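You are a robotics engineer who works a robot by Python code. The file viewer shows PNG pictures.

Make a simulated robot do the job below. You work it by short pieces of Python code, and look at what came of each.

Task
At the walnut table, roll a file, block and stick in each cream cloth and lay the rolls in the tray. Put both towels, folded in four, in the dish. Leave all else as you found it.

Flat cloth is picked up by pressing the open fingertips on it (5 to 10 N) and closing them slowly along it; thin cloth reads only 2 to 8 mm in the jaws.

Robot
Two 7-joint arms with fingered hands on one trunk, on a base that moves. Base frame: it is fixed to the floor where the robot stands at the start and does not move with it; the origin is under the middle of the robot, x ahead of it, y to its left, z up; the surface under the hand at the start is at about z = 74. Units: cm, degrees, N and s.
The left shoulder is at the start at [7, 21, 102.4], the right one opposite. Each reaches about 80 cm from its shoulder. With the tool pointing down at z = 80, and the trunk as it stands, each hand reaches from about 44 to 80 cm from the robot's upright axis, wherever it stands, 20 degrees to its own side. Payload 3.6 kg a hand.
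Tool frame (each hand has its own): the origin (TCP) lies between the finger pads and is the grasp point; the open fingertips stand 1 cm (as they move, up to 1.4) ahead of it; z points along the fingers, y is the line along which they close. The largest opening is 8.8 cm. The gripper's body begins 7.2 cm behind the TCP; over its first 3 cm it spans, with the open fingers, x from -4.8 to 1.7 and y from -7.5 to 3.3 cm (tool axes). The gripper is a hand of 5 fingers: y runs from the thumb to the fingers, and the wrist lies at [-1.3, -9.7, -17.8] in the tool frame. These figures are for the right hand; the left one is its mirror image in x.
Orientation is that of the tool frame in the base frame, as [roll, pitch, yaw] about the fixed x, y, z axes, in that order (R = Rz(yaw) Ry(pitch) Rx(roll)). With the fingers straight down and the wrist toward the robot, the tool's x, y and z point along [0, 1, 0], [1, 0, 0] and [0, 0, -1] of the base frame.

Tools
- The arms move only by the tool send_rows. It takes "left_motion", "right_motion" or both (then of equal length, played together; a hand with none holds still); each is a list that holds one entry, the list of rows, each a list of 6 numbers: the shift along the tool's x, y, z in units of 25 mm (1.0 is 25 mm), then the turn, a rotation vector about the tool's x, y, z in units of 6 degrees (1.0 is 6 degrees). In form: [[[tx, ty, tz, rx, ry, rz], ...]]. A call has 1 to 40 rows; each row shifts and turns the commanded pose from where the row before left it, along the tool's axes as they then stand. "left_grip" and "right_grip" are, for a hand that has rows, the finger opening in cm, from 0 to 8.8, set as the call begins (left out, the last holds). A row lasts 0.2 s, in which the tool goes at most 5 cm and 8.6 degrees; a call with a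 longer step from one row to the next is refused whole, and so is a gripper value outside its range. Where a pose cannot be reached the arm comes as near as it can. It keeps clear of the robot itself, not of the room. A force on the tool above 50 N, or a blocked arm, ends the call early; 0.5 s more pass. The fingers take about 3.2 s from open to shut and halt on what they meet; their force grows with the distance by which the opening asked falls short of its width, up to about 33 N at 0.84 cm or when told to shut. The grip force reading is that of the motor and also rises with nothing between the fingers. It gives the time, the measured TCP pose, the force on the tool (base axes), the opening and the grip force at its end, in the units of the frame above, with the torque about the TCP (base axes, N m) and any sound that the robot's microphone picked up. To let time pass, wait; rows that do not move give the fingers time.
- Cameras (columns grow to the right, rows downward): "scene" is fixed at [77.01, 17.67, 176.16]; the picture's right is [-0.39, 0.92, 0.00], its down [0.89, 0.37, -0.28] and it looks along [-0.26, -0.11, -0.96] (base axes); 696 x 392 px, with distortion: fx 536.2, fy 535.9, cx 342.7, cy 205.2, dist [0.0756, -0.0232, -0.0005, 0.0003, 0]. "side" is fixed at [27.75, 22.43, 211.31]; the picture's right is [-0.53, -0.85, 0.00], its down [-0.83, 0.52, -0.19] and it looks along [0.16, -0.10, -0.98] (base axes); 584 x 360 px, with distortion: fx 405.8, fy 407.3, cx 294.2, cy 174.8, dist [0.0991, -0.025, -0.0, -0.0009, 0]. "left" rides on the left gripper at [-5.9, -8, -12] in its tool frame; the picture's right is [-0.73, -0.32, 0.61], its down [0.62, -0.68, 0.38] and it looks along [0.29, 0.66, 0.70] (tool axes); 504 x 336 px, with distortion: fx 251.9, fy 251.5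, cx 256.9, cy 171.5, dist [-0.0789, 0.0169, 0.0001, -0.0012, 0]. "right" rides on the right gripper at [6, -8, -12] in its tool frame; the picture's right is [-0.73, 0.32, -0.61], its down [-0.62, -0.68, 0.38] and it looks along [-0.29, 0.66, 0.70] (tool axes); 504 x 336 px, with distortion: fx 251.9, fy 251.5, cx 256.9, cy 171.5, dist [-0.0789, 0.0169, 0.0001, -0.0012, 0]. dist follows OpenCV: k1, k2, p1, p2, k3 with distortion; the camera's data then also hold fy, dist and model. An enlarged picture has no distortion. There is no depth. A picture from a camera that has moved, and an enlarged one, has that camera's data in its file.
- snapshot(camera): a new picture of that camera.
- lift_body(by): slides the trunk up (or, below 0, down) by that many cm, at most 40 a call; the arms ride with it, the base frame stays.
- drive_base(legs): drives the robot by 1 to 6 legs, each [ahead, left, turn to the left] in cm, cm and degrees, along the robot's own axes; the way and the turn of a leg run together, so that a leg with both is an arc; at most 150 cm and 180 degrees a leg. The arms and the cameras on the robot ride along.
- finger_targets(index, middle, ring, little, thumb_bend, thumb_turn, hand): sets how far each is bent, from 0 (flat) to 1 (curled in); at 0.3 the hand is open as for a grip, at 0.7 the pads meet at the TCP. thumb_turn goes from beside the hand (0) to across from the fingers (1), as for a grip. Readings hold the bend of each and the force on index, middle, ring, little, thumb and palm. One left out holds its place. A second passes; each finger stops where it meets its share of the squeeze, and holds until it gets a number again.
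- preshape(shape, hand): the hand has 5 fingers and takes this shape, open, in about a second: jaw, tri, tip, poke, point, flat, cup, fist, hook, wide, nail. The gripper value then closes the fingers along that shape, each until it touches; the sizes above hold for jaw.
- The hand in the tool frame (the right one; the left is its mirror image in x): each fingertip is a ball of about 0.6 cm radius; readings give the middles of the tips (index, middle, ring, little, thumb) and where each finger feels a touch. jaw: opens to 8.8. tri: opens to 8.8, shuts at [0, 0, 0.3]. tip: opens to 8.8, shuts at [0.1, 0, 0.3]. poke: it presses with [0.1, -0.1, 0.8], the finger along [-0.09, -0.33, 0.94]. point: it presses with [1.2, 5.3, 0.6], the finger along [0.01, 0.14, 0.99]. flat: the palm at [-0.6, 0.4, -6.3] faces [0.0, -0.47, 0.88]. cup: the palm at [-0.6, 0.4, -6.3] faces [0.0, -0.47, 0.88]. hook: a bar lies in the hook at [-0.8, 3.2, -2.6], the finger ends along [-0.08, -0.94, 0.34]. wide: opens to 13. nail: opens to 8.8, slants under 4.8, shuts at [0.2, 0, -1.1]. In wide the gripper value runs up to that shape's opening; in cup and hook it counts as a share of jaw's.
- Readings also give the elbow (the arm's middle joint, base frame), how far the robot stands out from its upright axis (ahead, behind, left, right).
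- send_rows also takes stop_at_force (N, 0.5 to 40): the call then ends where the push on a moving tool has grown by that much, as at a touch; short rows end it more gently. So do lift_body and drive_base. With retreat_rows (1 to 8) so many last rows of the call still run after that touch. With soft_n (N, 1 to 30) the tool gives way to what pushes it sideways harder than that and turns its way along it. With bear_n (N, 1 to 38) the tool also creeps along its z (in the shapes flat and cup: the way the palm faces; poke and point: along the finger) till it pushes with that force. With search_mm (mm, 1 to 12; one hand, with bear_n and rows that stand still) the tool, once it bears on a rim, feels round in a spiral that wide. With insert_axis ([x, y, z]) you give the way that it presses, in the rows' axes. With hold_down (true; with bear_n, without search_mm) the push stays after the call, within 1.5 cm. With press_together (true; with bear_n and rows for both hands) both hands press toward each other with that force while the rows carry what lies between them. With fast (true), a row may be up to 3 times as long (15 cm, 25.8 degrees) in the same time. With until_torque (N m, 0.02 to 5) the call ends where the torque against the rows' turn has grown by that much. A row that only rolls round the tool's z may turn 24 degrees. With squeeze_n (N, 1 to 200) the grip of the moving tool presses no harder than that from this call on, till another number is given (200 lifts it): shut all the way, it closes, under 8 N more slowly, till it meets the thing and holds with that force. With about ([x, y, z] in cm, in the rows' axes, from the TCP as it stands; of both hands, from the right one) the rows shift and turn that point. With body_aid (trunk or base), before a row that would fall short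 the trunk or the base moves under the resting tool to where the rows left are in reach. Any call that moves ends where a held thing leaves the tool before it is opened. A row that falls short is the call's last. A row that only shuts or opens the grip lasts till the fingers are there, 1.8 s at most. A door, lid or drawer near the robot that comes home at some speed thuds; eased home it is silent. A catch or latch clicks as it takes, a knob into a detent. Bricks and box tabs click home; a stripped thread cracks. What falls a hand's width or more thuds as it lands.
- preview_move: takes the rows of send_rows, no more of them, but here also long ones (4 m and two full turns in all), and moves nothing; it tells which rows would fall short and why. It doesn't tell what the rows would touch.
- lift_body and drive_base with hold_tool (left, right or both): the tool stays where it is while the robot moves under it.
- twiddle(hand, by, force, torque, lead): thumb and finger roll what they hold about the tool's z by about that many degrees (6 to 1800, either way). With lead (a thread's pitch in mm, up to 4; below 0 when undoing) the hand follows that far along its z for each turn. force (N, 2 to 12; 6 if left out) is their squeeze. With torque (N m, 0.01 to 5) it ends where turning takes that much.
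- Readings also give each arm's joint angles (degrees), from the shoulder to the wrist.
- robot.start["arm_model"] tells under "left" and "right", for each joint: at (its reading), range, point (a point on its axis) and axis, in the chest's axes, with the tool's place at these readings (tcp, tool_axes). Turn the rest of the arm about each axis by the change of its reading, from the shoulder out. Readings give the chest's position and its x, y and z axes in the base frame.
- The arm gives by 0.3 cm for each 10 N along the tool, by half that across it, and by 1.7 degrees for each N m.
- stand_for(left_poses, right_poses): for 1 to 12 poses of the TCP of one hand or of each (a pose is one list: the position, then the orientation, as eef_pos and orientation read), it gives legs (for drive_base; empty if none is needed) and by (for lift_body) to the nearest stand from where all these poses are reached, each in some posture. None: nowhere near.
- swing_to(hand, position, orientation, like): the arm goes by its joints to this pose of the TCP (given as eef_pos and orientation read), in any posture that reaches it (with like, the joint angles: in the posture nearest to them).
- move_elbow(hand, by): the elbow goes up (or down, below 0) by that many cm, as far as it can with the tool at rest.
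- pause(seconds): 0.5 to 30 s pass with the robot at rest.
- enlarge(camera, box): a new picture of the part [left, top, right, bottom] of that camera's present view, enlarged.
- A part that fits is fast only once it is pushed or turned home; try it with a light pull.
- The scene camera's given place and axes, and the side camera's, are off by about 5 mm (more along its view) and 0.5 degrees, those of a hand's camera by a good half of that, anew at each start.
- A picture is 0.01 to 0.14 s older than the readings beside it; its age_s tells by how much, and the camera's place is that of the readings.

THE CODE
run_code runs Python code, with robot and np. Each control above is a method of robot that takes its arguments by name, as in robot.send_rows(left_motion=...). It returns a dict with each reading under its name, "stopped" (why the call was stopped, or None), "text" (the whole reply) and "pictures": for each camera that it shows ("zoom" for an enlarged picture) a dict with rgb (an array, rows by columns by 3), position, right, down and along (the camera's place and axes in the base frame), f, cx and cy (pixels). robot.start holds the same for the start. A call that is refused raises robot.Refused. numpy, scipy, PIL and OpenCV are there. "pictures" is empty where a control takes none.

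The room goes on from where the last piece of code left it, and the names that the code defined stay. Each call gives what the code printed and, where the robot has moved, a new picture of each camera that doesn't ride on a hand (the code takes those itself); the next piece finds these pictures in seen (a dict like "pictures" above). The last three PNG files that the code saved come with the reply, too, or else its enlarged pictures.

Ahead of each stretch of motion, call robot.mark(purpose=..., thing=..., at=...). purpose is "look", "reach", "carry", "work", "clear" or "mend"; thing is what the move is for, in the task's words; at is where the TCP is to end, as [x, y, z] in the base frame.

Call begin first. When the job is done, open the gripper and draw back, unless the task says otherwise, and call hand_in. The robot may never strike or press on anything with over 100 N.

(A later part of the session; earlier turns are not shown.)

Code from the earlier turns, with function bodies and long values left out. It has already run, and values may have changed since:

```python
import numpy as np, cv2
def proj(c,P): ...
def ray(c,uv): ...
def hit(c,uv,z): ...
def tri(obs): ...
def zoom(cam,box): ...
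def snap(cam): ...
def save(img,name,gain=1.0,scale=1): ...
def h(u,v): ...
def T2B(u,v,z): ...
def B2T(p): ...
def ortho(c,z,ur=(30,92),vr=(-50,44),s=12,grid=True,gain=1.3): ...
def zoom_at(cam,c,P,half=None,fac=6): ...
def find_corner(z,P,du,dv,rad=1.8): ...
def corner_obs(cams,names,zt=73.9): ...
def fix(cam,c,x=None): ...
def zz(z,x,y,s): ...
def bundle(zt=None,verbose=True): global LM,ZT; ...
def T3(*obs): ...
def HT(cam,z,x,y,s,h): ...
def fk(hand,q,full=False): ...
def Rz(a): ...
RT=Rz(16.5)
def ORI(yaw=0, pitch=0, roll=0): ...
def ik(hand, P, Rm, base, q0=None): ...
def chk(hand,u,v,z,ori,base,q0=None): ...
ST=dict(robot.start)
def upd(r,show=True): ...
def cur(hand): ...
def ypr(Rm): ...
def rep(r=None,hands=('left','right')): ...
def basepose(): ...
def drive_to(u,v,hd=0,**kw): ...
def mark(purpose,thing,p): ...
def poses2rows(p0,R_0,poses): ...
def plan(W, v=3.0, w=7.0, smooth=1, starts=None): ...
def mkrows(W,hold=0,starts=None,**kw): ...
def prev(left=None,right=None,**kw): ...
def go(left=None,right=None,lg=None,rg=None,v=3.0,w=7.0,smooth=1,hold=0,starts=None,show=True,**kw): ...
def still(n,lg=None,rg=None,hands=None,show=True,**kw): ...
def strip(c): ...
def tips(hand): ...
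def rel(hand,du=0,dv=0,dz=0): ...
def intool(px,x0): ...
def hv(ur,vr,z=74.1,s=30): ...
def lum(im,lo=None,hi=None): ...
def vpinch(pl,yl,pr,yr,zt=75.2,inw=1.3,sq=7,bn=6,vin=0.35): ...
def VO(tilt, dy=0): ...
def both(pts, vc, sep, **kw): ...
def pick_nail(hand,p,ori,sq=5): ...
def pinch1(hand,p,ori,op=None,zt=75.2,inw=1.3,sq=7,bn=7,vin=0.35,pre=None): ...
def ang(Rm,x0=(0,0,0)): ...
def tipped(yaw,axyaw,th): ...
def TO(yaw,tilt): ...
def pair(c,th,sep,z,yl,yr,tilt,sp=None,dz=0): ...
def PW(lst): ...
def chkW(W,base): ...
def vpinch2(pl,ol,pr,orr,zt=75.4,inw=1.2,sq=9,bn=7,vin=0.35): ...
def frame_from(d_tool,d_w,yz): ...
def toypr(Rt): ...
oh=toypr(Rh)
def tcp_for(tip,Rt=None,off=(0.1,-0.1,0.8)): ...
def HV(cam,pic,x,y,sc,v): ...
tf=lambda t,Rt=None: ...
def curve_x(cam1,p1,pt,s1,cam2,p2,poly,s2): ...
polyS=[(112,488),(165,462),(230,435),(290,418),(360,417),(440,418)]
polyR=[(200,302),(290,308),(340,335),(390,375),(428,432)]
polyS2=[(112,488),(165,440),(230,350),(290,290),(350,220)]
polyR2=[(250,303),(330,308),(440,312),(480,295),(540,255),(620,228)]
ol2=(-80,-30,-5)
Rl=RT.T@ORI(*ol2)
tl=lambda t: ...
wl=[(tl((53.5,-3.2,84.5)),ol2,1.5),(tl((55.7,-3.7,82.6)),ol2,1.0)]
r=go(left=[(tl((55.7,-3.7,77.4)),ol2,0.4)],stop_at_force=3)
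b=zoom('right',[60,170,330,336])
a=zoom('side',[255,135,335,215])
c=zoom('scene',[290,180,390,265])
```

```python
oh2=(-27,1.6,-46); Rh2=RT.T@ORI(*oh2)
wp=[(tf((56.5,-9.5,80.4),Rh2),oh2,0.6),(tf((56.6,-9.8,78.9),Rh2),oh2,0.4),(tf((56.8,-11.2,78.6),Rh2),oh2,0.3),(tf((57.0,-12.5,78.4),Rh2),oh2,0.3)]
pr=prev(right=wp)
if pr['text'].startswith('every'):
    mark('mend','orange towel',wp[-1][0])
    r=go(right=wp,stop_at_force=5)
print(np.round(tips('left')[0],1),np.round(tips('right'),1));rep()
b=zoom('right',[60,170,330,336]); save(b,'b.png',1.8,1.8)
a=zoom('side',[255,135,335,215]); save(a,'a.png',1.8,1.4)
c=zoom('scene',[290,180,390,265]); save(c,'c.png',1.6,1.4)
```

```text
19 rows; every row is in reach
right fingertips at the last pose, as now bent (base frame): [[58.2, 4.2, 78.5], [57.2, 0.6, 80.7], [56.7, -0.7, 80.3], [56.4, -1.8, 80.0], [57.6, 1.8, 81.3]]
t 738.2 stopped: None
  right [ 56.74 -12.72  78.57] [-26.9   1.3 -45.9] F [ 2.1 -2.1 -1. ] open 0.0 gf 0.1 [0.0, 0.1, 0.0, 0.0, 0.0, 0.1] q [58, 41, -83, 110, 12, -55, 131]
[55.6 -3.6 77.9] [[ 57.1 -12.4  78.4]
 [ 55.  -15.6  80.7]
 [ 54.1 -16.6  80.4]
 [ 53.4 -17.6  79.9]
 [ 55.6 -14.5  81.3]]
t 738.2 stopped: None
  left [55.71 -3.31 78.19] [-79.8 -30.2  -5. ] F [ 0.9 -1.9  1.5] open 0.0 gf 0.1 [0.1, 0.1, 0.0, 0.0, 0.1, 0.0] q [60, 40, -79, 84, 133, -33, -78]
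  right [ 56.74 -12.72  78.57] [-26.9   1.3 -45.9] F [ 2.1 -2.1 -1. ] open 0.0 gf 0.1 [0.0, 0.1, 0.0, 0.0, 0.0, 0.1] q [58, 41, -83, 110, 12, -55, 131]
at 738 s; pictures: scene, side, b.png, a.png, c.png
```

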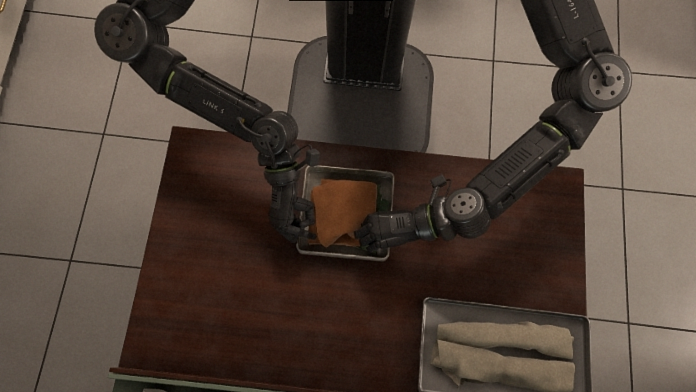

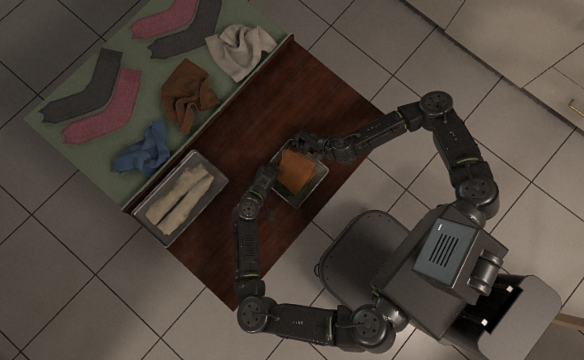

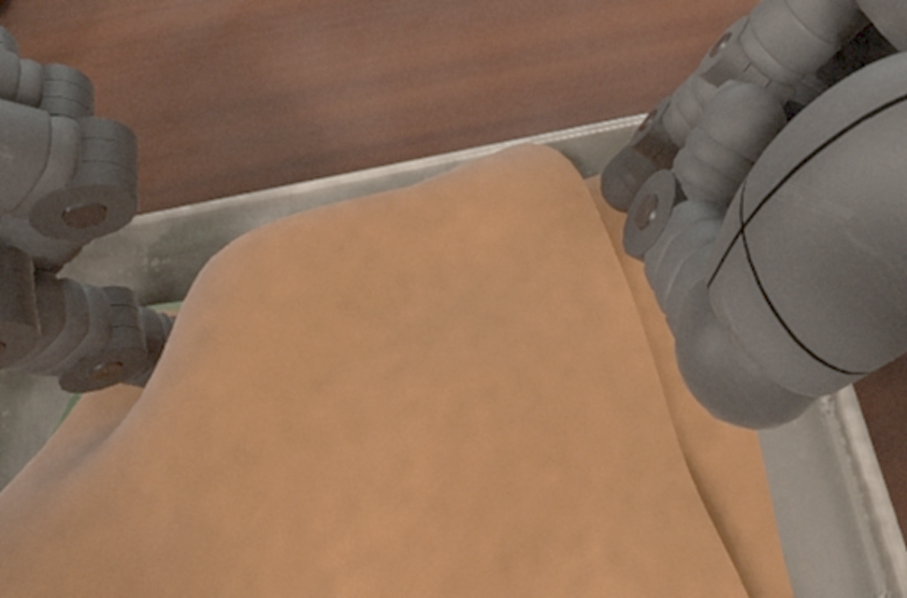

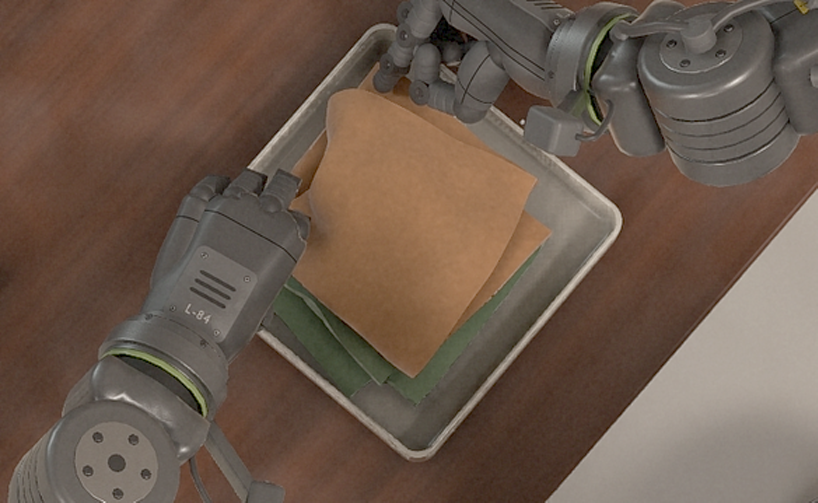

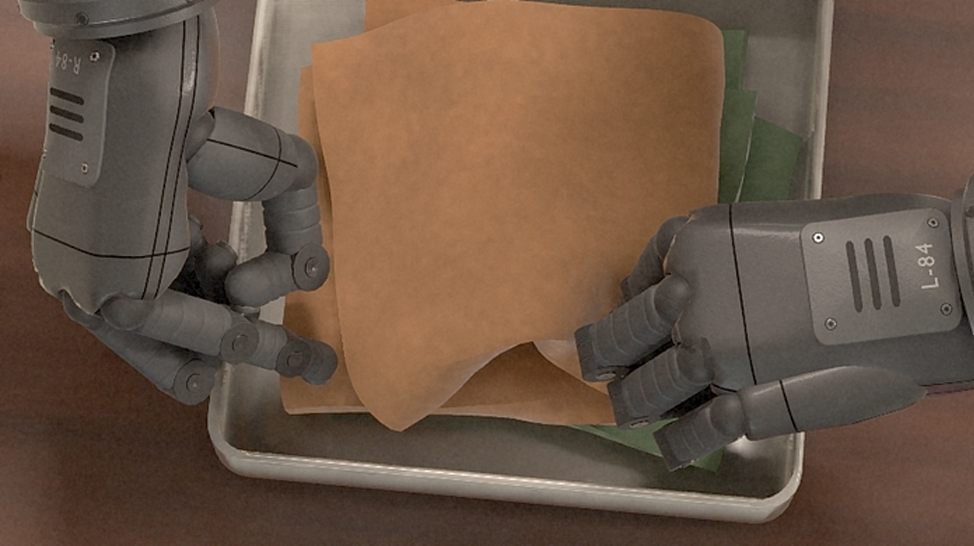

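```python
mark('mend','orange towel',tf((56.4,-11.3,77.8),Rh2))
pl=cur('left')[0]
r=go(right=[(tf((56.8,-12.0,81.3),Rh2),oh2,1.0),(tf((56.2,-9.2,82.2),Rh2),oh2,1.0),(tf((56.1,-8.4,80.8),Rh2),oh2,0.7)],
     left=[((pl[0],pl[1],pl[2]-0.15),ol2,1),((pl[0],pl[1],pl[2]-0.3),ol2,1),((pl[0],pl[1],pl[2]-0.45),ol2,1)])
r=go(right=[(tf((56.1,-8.6,77.2),Rh2),oh2,0.3)],stop_at_force=3)
print(np.round(tips('left')[0],1),np.round(tips('right'),1));rep()
b=zoom('right',[60,170,330,336]); save(b,'b.png',1.8,1.8)
c=zoom('scene',[290,180,390,265]); save(c,'c.png',1.6,1.4)
```

```text
t 740.9 stopped: None
  left [55.74 -3.39 77.81] [-80.5 -29.7  -5. ] F [ 1.8 -2.4  3.6] open 0.0 gf 0.0 [0.0, 0.1, 0.1, 0.1, 0.0, 0.0] q [60, 39, -78, 82, 133, -34, -79]
  right [55.96 -8.65 80.98] [-27.2   1.9 -46. ] F [ 2.4 -2.6 -0.7] open 0.0 gf 0.0 [0.0, 0.1, 0.0, 0.0, 0.1, 0.0] q [61, 36, -82, 111, 14, -63, 131]
t 743.7 stopped: stopped in row 11 (right hand): the force on the tool changed by as much as was asked; the commanded pose now lies on the row's line, as far along as the tool got
  right [55.83 -8.75 78.75] [-27.1   1.8 -46. ] F [ 2.2 -2.1 -0.4] open 0.0 gf 0.1 [0.0, 0.0, 0.0, 0.0, 0.0, 0.0] q [59, 35, -84, 109, 11, -60, 133]
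[55.3 -2.8 77.7] [[ 56.1  -8.5  78.6]
 [ 54.1 -11.6  80.9]
 [ 53.2 -12.7  80.6]
 [ 52.5 -13.6  80. ]
 [ 54.7 -10.6  81.5]]
t 743.7 stopped: stopped in row 11 (right hand): the force on the tool changed by as much as was asked; the commanded pose now lies on the row's line, as far along as the tool got
  left [55.73 -3.39 77.91] [-80.4 -29.7  -5. ] F [ 1.7 -1.6  2.2] open 0.0 gf 0.0 [0.0, 0.0, 0.1, 0.0, 0.0, 0.0] q [60, 39, -79, 83, 132, -34, -78]
  right [55.83 -8.75 78.75] [-27.1   1.8 -46. ] F [ 2.2 -2.1 -0.4] open 0.0 gf 0.1 [0.0, 0.0, 0.0, 0.0, 0.0, 0.0] q [59, 35, -84, 109, 11, -60, 133]
at 744 s; pictures: scene, side, b.png, c.png
```

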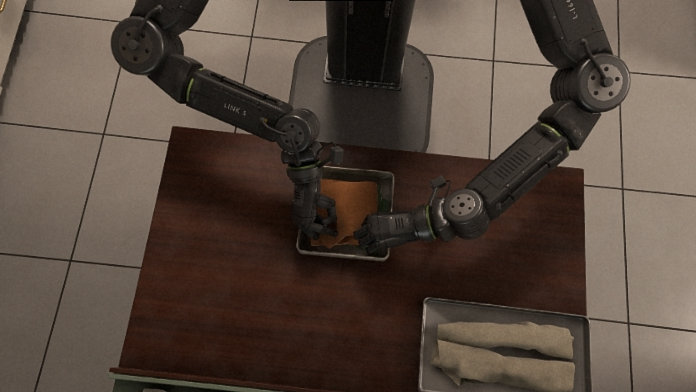

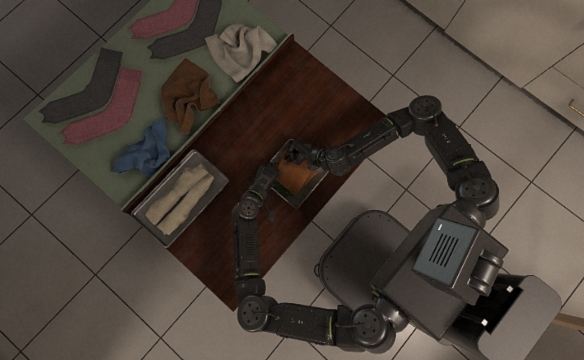

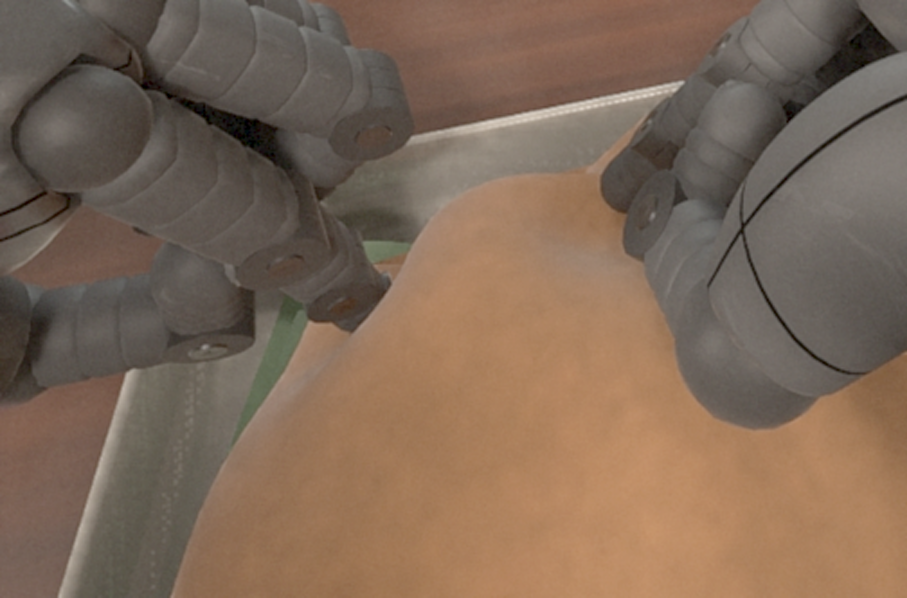

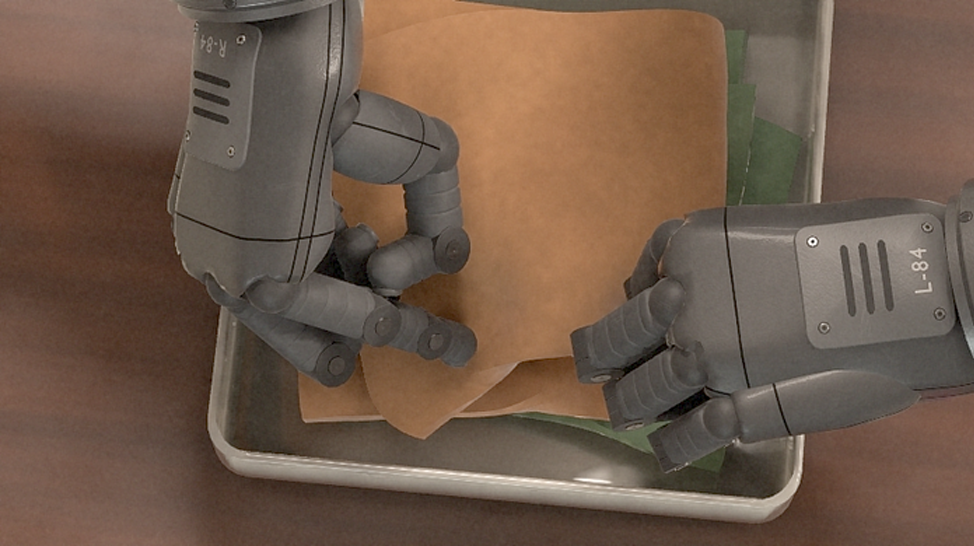

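```python
r=go(right=[(tf((56.1,-8.8,78.1),Rh2),oh2,0.15)],smooth=0,hold=2)
f0=np.array(ST['right_force']) if 'right_force' in ST else None
r=go(right=[(tf((56.2,-10.2,78.0),Rh2),oh2,0.25)],smooth=0,stop_at_force=6)
print(np.round(tips('left')[0],1),np.round(tips('right')[0],1));rep()
b=zoom('right',[60,170,330,336]); save(b,'b.png',1.8,1.8)
c=zoom('scene',[290,180,390,265]); save(c,'c.png',1.6,1.4)
```

```text
t 745.9 stopped: None
  right [55.97 -9.05 78.25] [-27.1   1.8 -46. ] F [ 2. -2.  1.] open 0.0 gf 0.1 [0.1, 0.1, 0.0, 0.0, 0.0, 0.0] q [58, 36, -84, 108, 10, -60, 133]
t 747.6 stopped: None
  right [ 56.02 -10.43  78.15] [-26.6   1.2 -45.8] F [ 1.5 -1.7  1.1] open 0.0 gf 0.1 [0.0, 0.0, 0.0, 0.0, 0.1, 0.0] q [58, 38, -84, 109, 10, -58, 132]
[55.3 -2.9 77.5] [ 56.3 -10.1  78.1]
t 747.6 stopped: None
  left [55.72 -3.34 77.91] [-80.4 -29.7  -5. ] F [ 0.5 -0.7  1.9] open 0.0 gf 0.1 [0.0, 0.0, 0.0, 0.1, 0.0, 0.0] q [61, 40, -79, 83, 132, -34, -78]
  right [ 56.02 -10.43  78.15] [-26.6   1.2 -45.8] F [ 1.5 -1.7  1.1] open 0.0 gf 0.1 [0.0, 0.0, 0.0, 0.0, 0.1, 0.0] q [58, 38, -84, 109, 10, -58, 132]
at 748 s; pictures: scene, side, b.png, c.png
```

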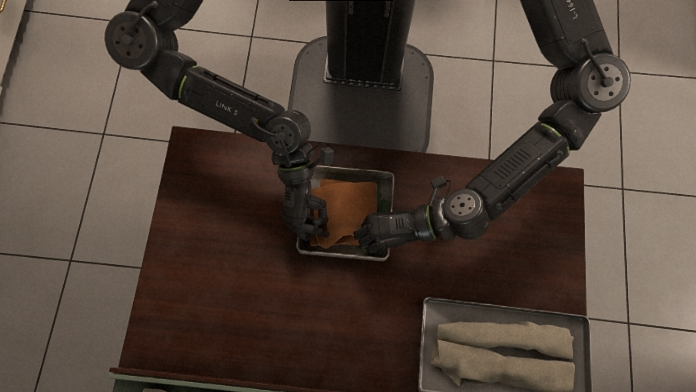

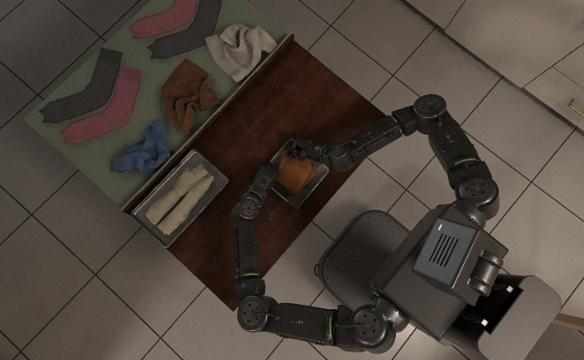

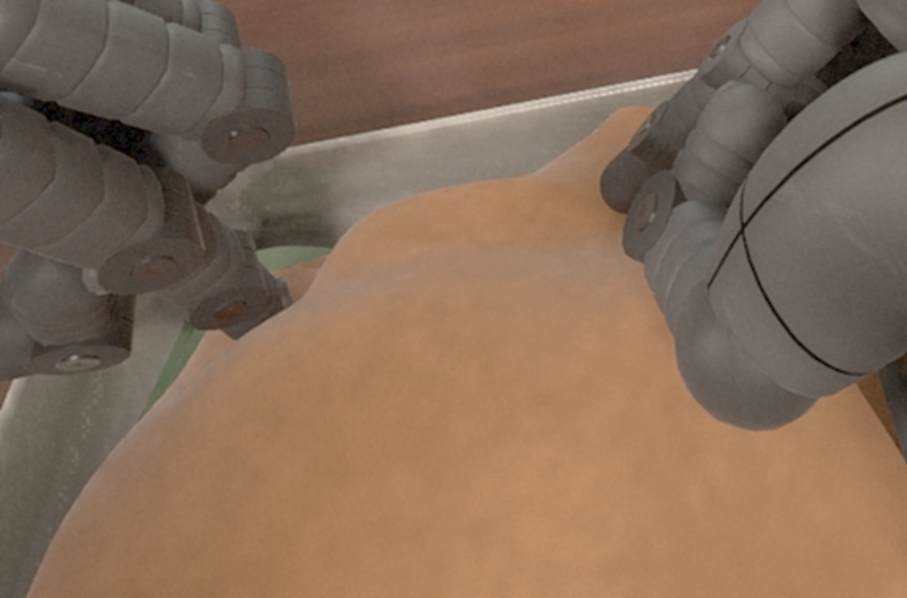

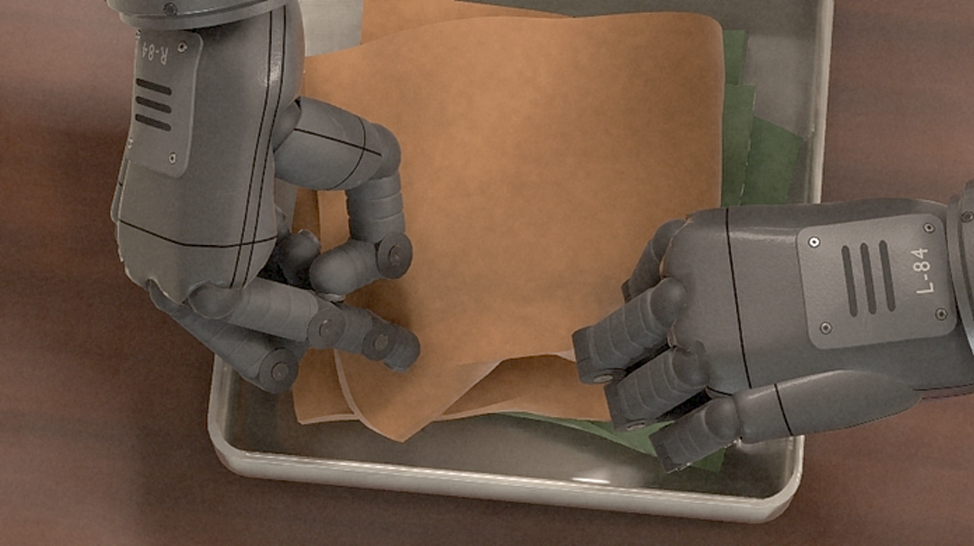

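```python
r=go(right=[(tf((56.25,-10.9,77.6),Rh2),oh2,0.2),(tf((56.3,-12.2,77.35),Rh2),oh2,0.25)],smooth=0,stop_at_force=6)
print(np.round(tips('left')[0],1),np.round(tips('right'),1));rep()
b=zoom('right',[60,170,330,336]); save(b,'b.png',1.8,1.8)
a=zoom('side',[255,135,335,215]); save(a,'a.png',1.8,1.4)
c=zoom('scene',[290,180,390,265]); save(c,'c.png',1.6,1.4)
```

```text
t 750.3 stopped: None
  right [ 56.08 -12.44  77.5 ] [-27.1   1.5 -46.2] F [ 2.5 -1.5  0.6] open 0.0 gf 0.0 [0.1, 0.0, 0.0, 0.0, 0.1, 0.0] q [56, 41, -83, 110, 10, -55, 132]
[55.3 -2.9 77.7] [[ 56.5 -12.2  77.5]
 [ 54.3 -15.3  79.6]
 [ 53.4 -16.4  79.3]
 [ 52.8 -17.3  78.8]
 [ 55.  -14.3  80.2]]
t 750.3 stopped: None
  left [55.72 -3.34 77.91] [-80.4 -29.7  -5. ] F [ 0.6 -0.5  2.4] open 0.0 gf 0.0 [0.1, 0.1, 0.0, 0.1, 0.1, 0.1] q [60, 40, -79, 83, 132, -34, -78]
  right [ 56.08 -12.44  77.5 ] [-27.1   1.5 -46.2] F [ 2.5 -1.5  0.6] open 0.0 gf 0.0 [0.1, 0.0, 0.0, 0.0, 0.1, 0.0] q [56, 41, -83, 110, 10, -55, 132]
at 750 s; pictures: scene, side, b.png, a.png, c.png
```

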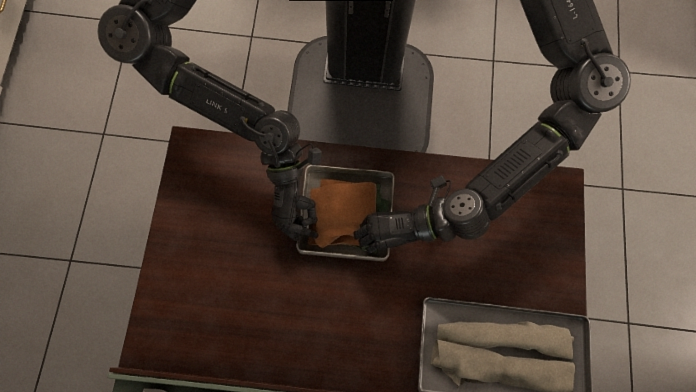

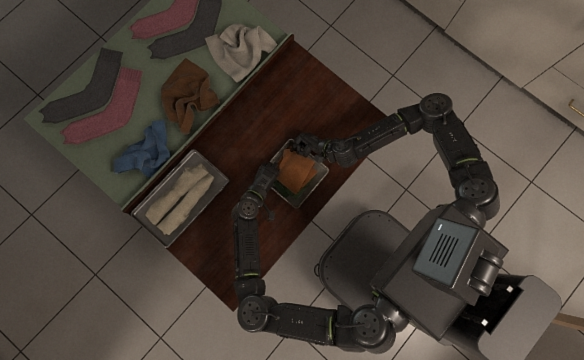

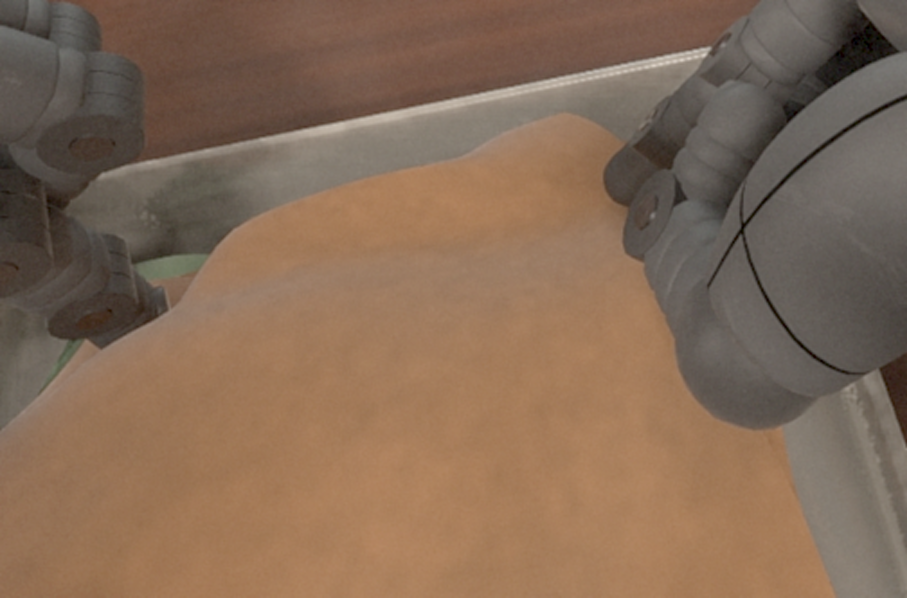

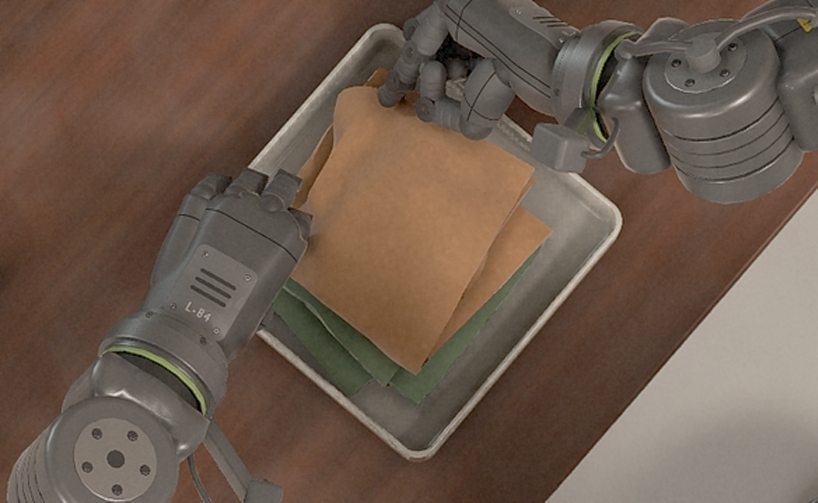

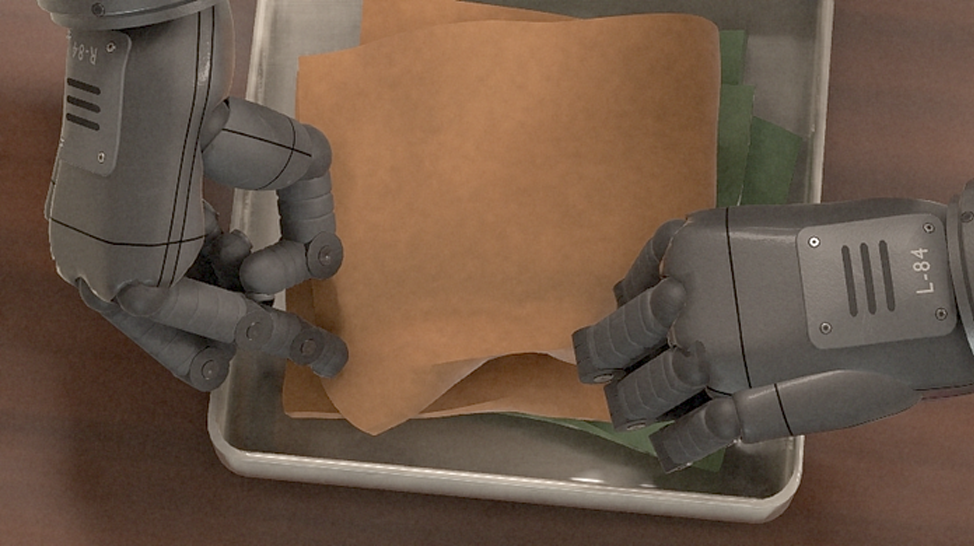

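```python
pl=cur('left')[0];pr_=cur('right')[0]
wl=[((pl[0],pl[1],pl[2]+0.3),ol2,1),((pl[0],pl[1]+0.3,81.5),ol2,0.8),((54,4,86),(-76,-15,-3),2.5),((50,14,87),(-70,0,0),3)]
wr=[((pr_[0],pr_[1]-0.1,79.5),oh2,0.8),((pr_[0],pr_[1]-0.8,83),oh2,1.2),((55,-17,86),(0,0,-25),2.5),((53,-22,87),(35,0,0),3)]
pr=prev(left=wl,right=wr)
if pr['text'].startswith('every'):
    mark('clear','orange towel',wr[-1][0])
    r=go(left=wl,right=wr)
b=snap('right'); save(b,'b.png',1.5,1.8)
a=zoom('left',[170,10,370,160]); save(a,'a.png',1.6,1.6)
c=zoom('scene',[290,160,400,265]); save(c,'c.png',1.6,1.5)
```

```text
20 rows; every row is in reach
left fingertips at the last pose, as now bent (base frame): [[43.5, 27.8, 86.9], [44.4, 28.2, 90.8], [45.3, 29.3, 91.5], [46.1, 30.0, 92.1], [43.4, 27.5, 90.4]]
right fingertips at the last pose, as now bent (base frame): [[57.0, -5.7, 86.7], [57.5, -6.7, 90.9], [58.3, -7.8, 91.6], [59.0, -8.5, 92.2], [56.5, -5.9, 90.4]]
t 754.9 stopped: None
  left [50.   13.97 86.9 ] [-70.   -0.1   0.1] F [ 0.8 -1.7 -0.7] open 0.0 gf 0.2 [0.0, 0.0, 0.0, 0.1, 0.0, 0.0] q [92, 64, -97, 103, 112, -54, -38]
  right [ 52.99 -21.97  86.91] [34.9  0.  -0.1] F [ 0.3 -1.  -0.3] open 0.0 gf 0.1 [0.0, 0.0, 0.1, 0.0, 0.0, 0.1] q [91, 54, -96, 112, 72, -52, 29]
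at 755 s; pictures: scene, side, b.png, a.png, c.png
```

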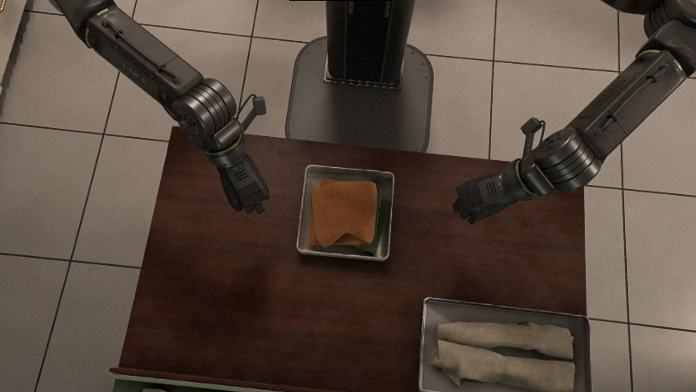

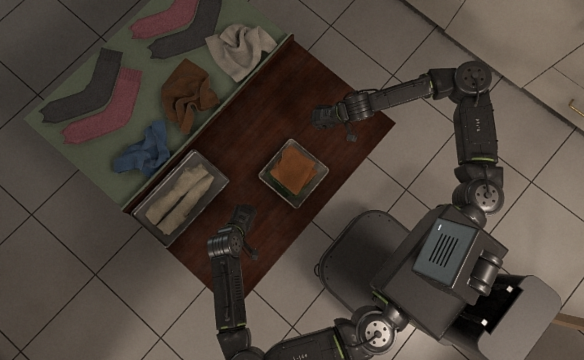

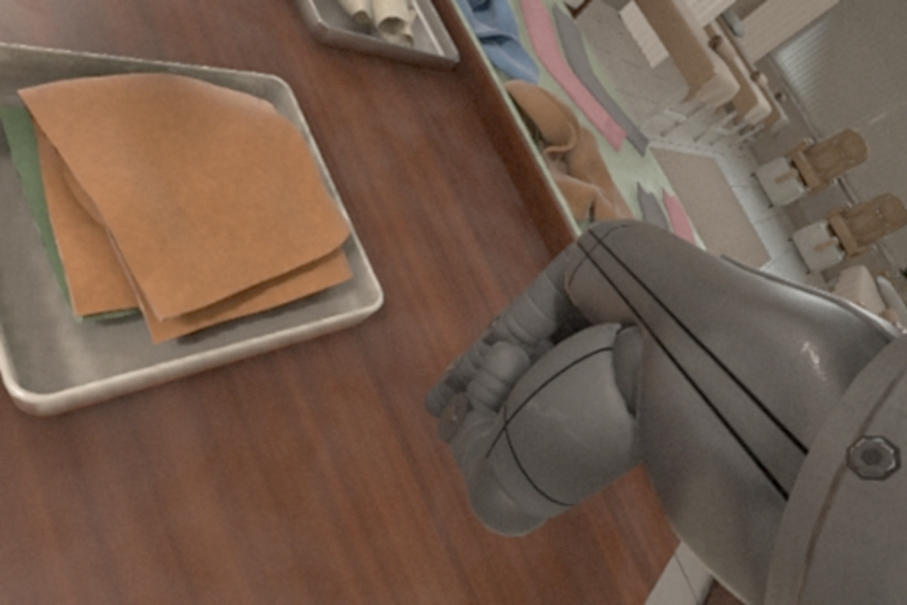

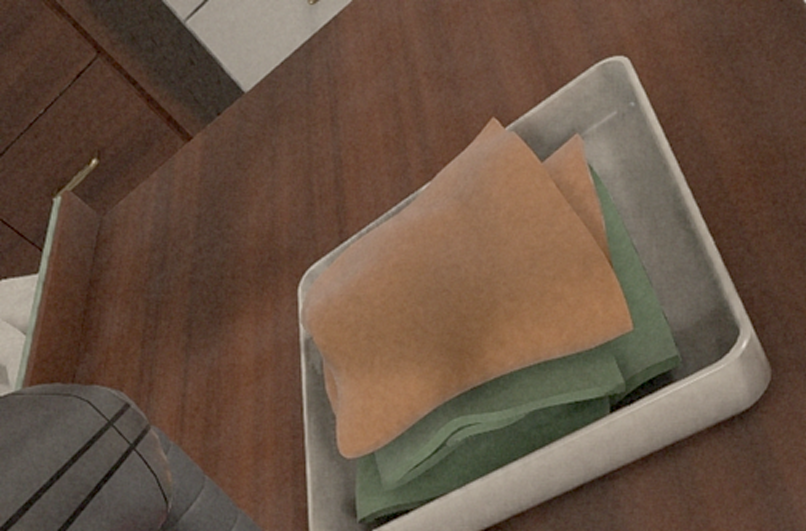

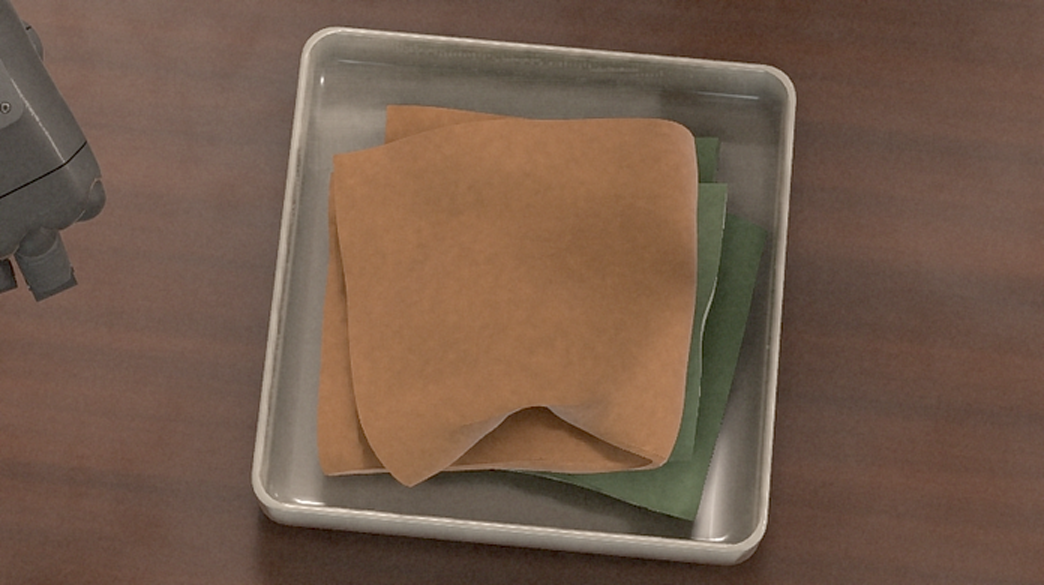

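```python
a=zoom('side',[255,135,335,215]); save(a,'a.png',1.8,1.5)
t=zoom('scene',[410,285,600,392]); save(t,'t.png',1.5,1.5)
s=zoom('side',[115,140,240,255]); save(s,'s.png',1.7,1.5)
```

```text
at 755 s; pictures: a.png, t.png, s.png
```

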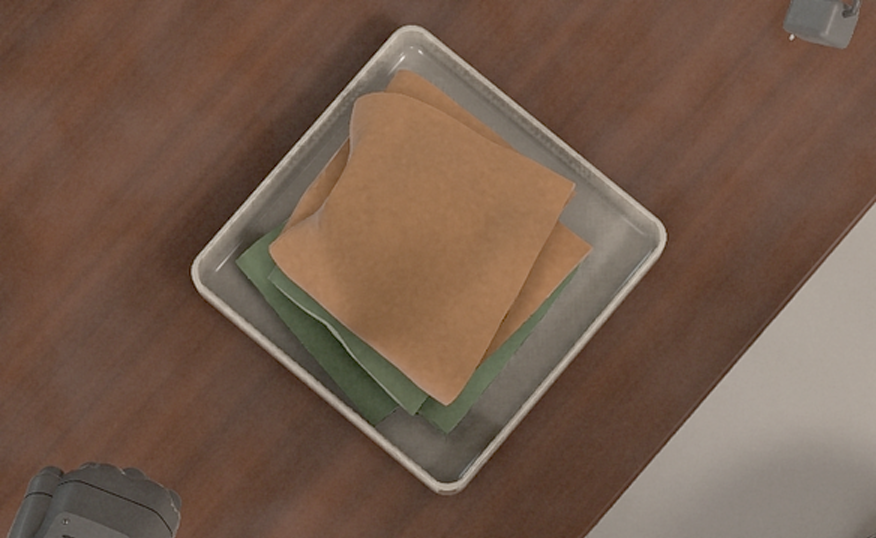

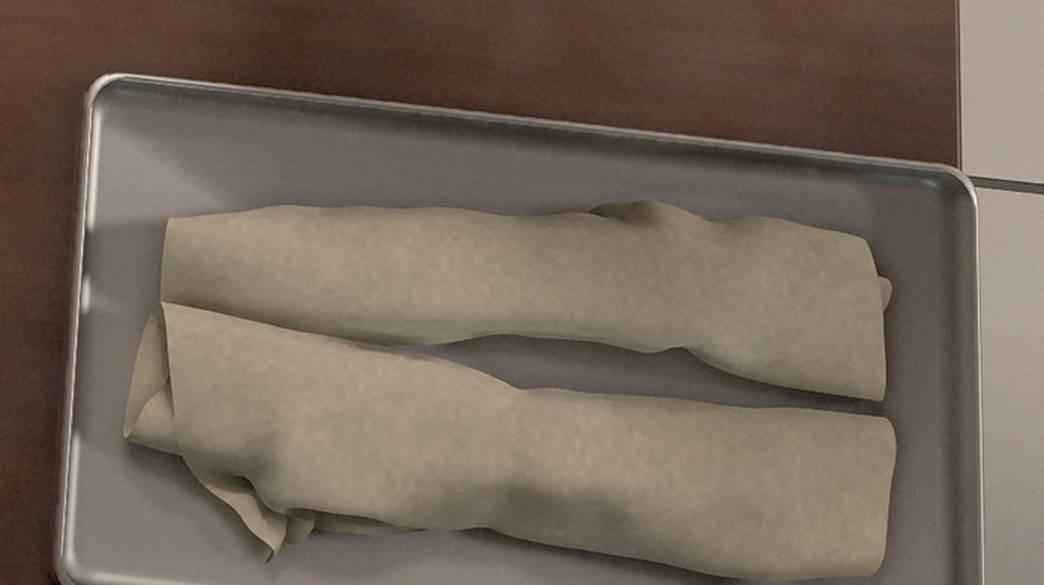

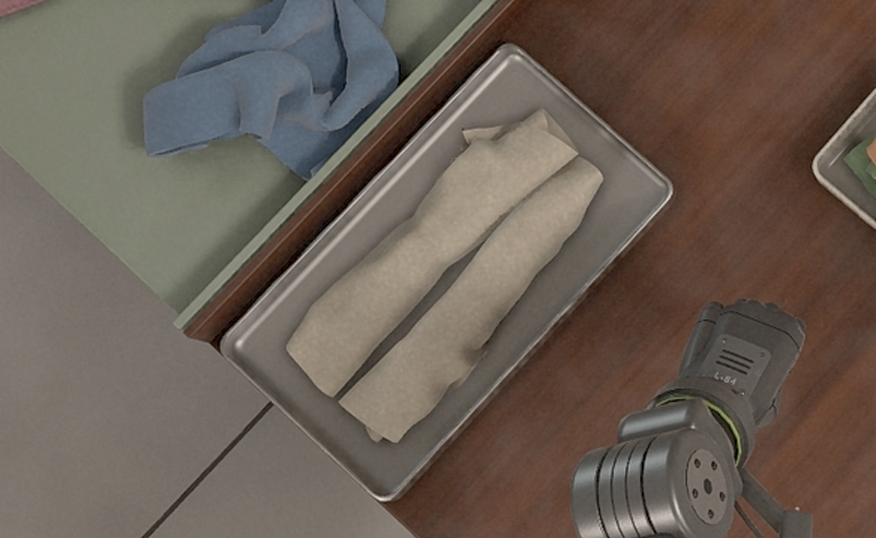

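```python
from PIL import Image
s0=robot.start['pictures']['side']['rgb']; s1=snap('side')['rgb']
c0=robot.start['pictures']['scene']['rgb']; c1=snap('scene')['rgb']
im=np.hstack([s0,s1]); Image.fromarray(np.clip(im*1.5,0,255).astype('uint8')).resize((int(im.shape[1]*1.4),int(im.shape[0]*1.4))).save('cmp1.png')
im=np.hstack([c0,c1]); Image.fromarray(np.clip(im*1.5,0,255).astype('uint8')).resize((int(im.shape[1]*1.2),int(im.shape[0]*1.2))).save('cmp2.png')
```

```text
at 755 s; pictures: cmp1.png, cmp2.png
```

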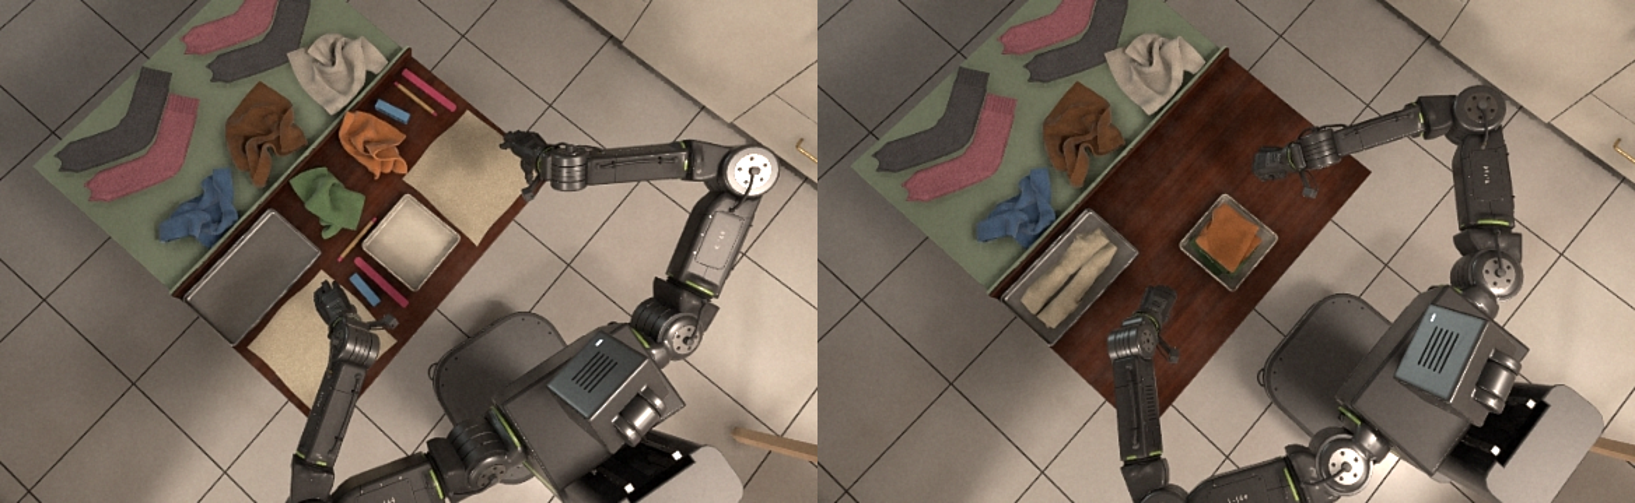

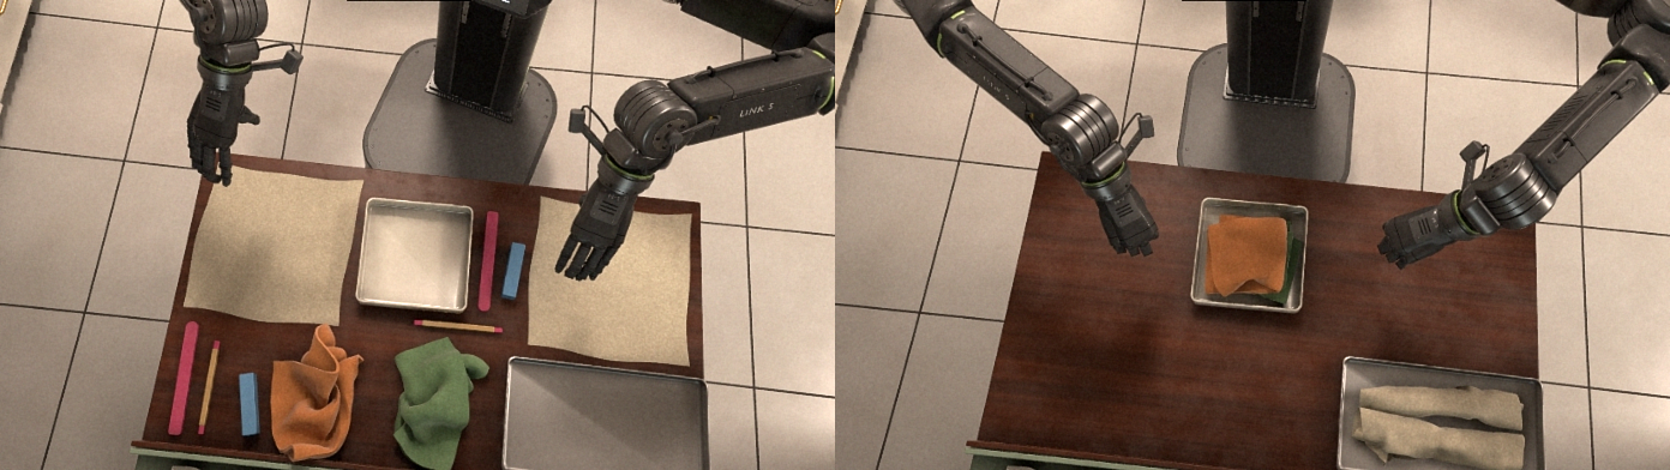

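```python
wl=[((45,20,97),(-45,0,0),4)]; wr=[((45,-31,97),(25,0,0),4)]
pr=prev(left=wl,right=wr)
if pr['text'].startswith('every'):
    mark('clear','both towels',wr[-1][0])
    upd(robot.preshape(shape='jaw',hand='right'),False); upd(robot.preshape(shape='jaw',hand='left'),False)
    r=go(left=wl,right=wr,lg=8.8,rg=8.8)
c=zoom('scene',[290,160,400,265]); save(c,'c.png',1.6,1.3)
t=zoom('scene',[410,285,600,392]); save(t,'t.png',1.5,1.3)
```

```text
6 rows; every row is in reach
left fingertips at the last pose, as now bent (base frame): [[37.5, 31.7, 96.7], [37.5, 32.7, 100.9], [37.9, 34.0, 101.6], [38.3, 35.0, 102.2], [37.0, 31.6, 100.5]]
right fingertips at the last pose, as now bent (base frame): [[51.8, -16.8, 96.9], [52.3, -17.7, 101.0], [52.9, -18.9, 101.7], [53.5, -19.7, 102.3], [51.5, -16.7, 100.5]]
t 758.6 stopped: None
  left [44.99 20.05 96.94] [-45.1  -0.1  -0.2] F [-0.1 -1.5 -0.9] open 8.1 gf 0.1 [0.0, 0.0, 0.0, 0.1, 0.0, 0.1] q [105, 81, -91, 119, 102, -63, -7]
  right [ 44.98 -30.97  96.98] [25.1  0.  -0.2] F [ 0.2 -0.9 -0.3] open 8.66 gf 0.0 [0.0, 0.0, 0.1, 0.0, 0.1, 0.1] q [103, 76, -88, 128, 84, -66, 30]
at 759 s; pictures: scene, side, c.png, t.png
```

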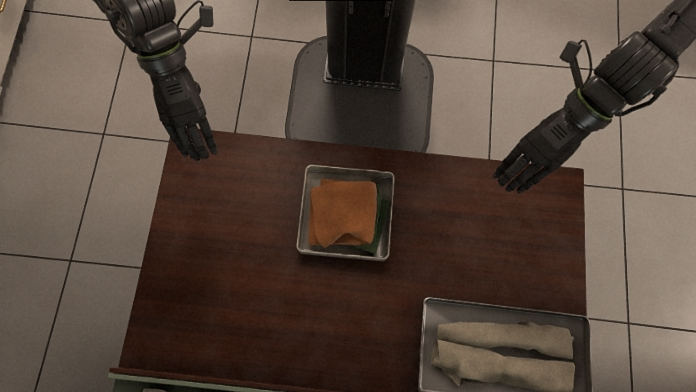

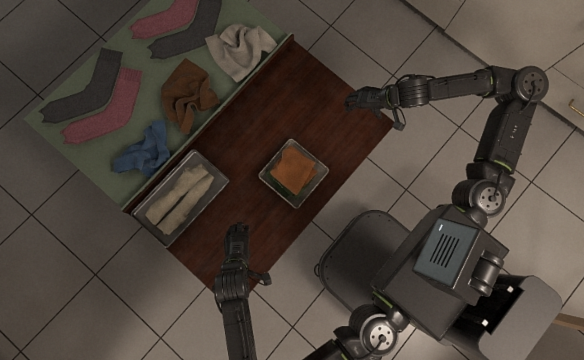

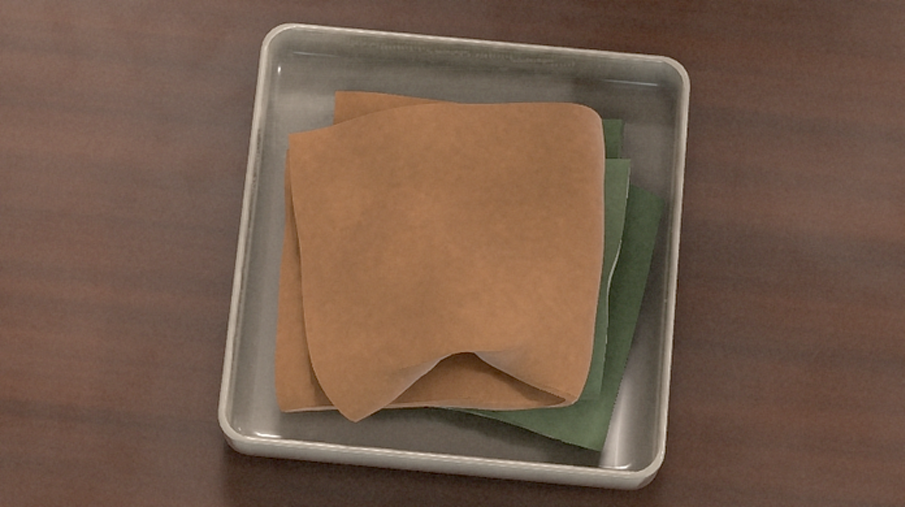

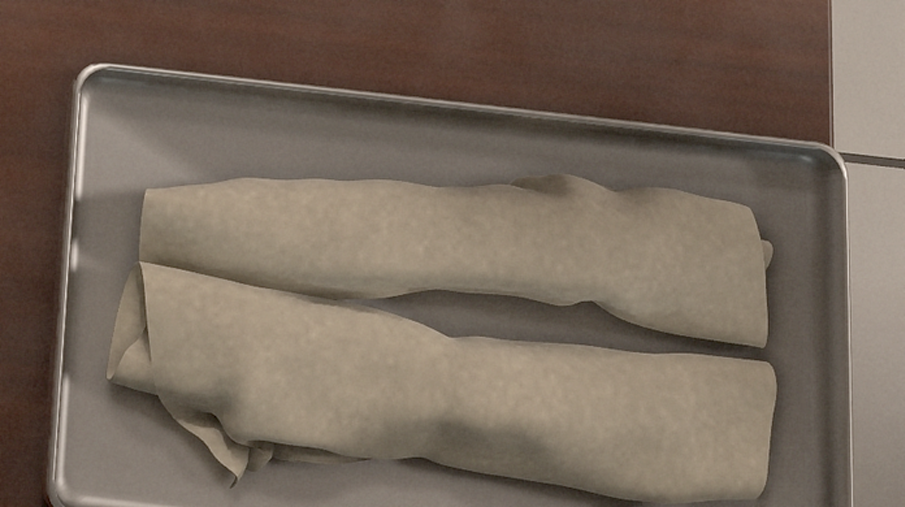

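Request:
hand_in()

```text
Handed in.
```

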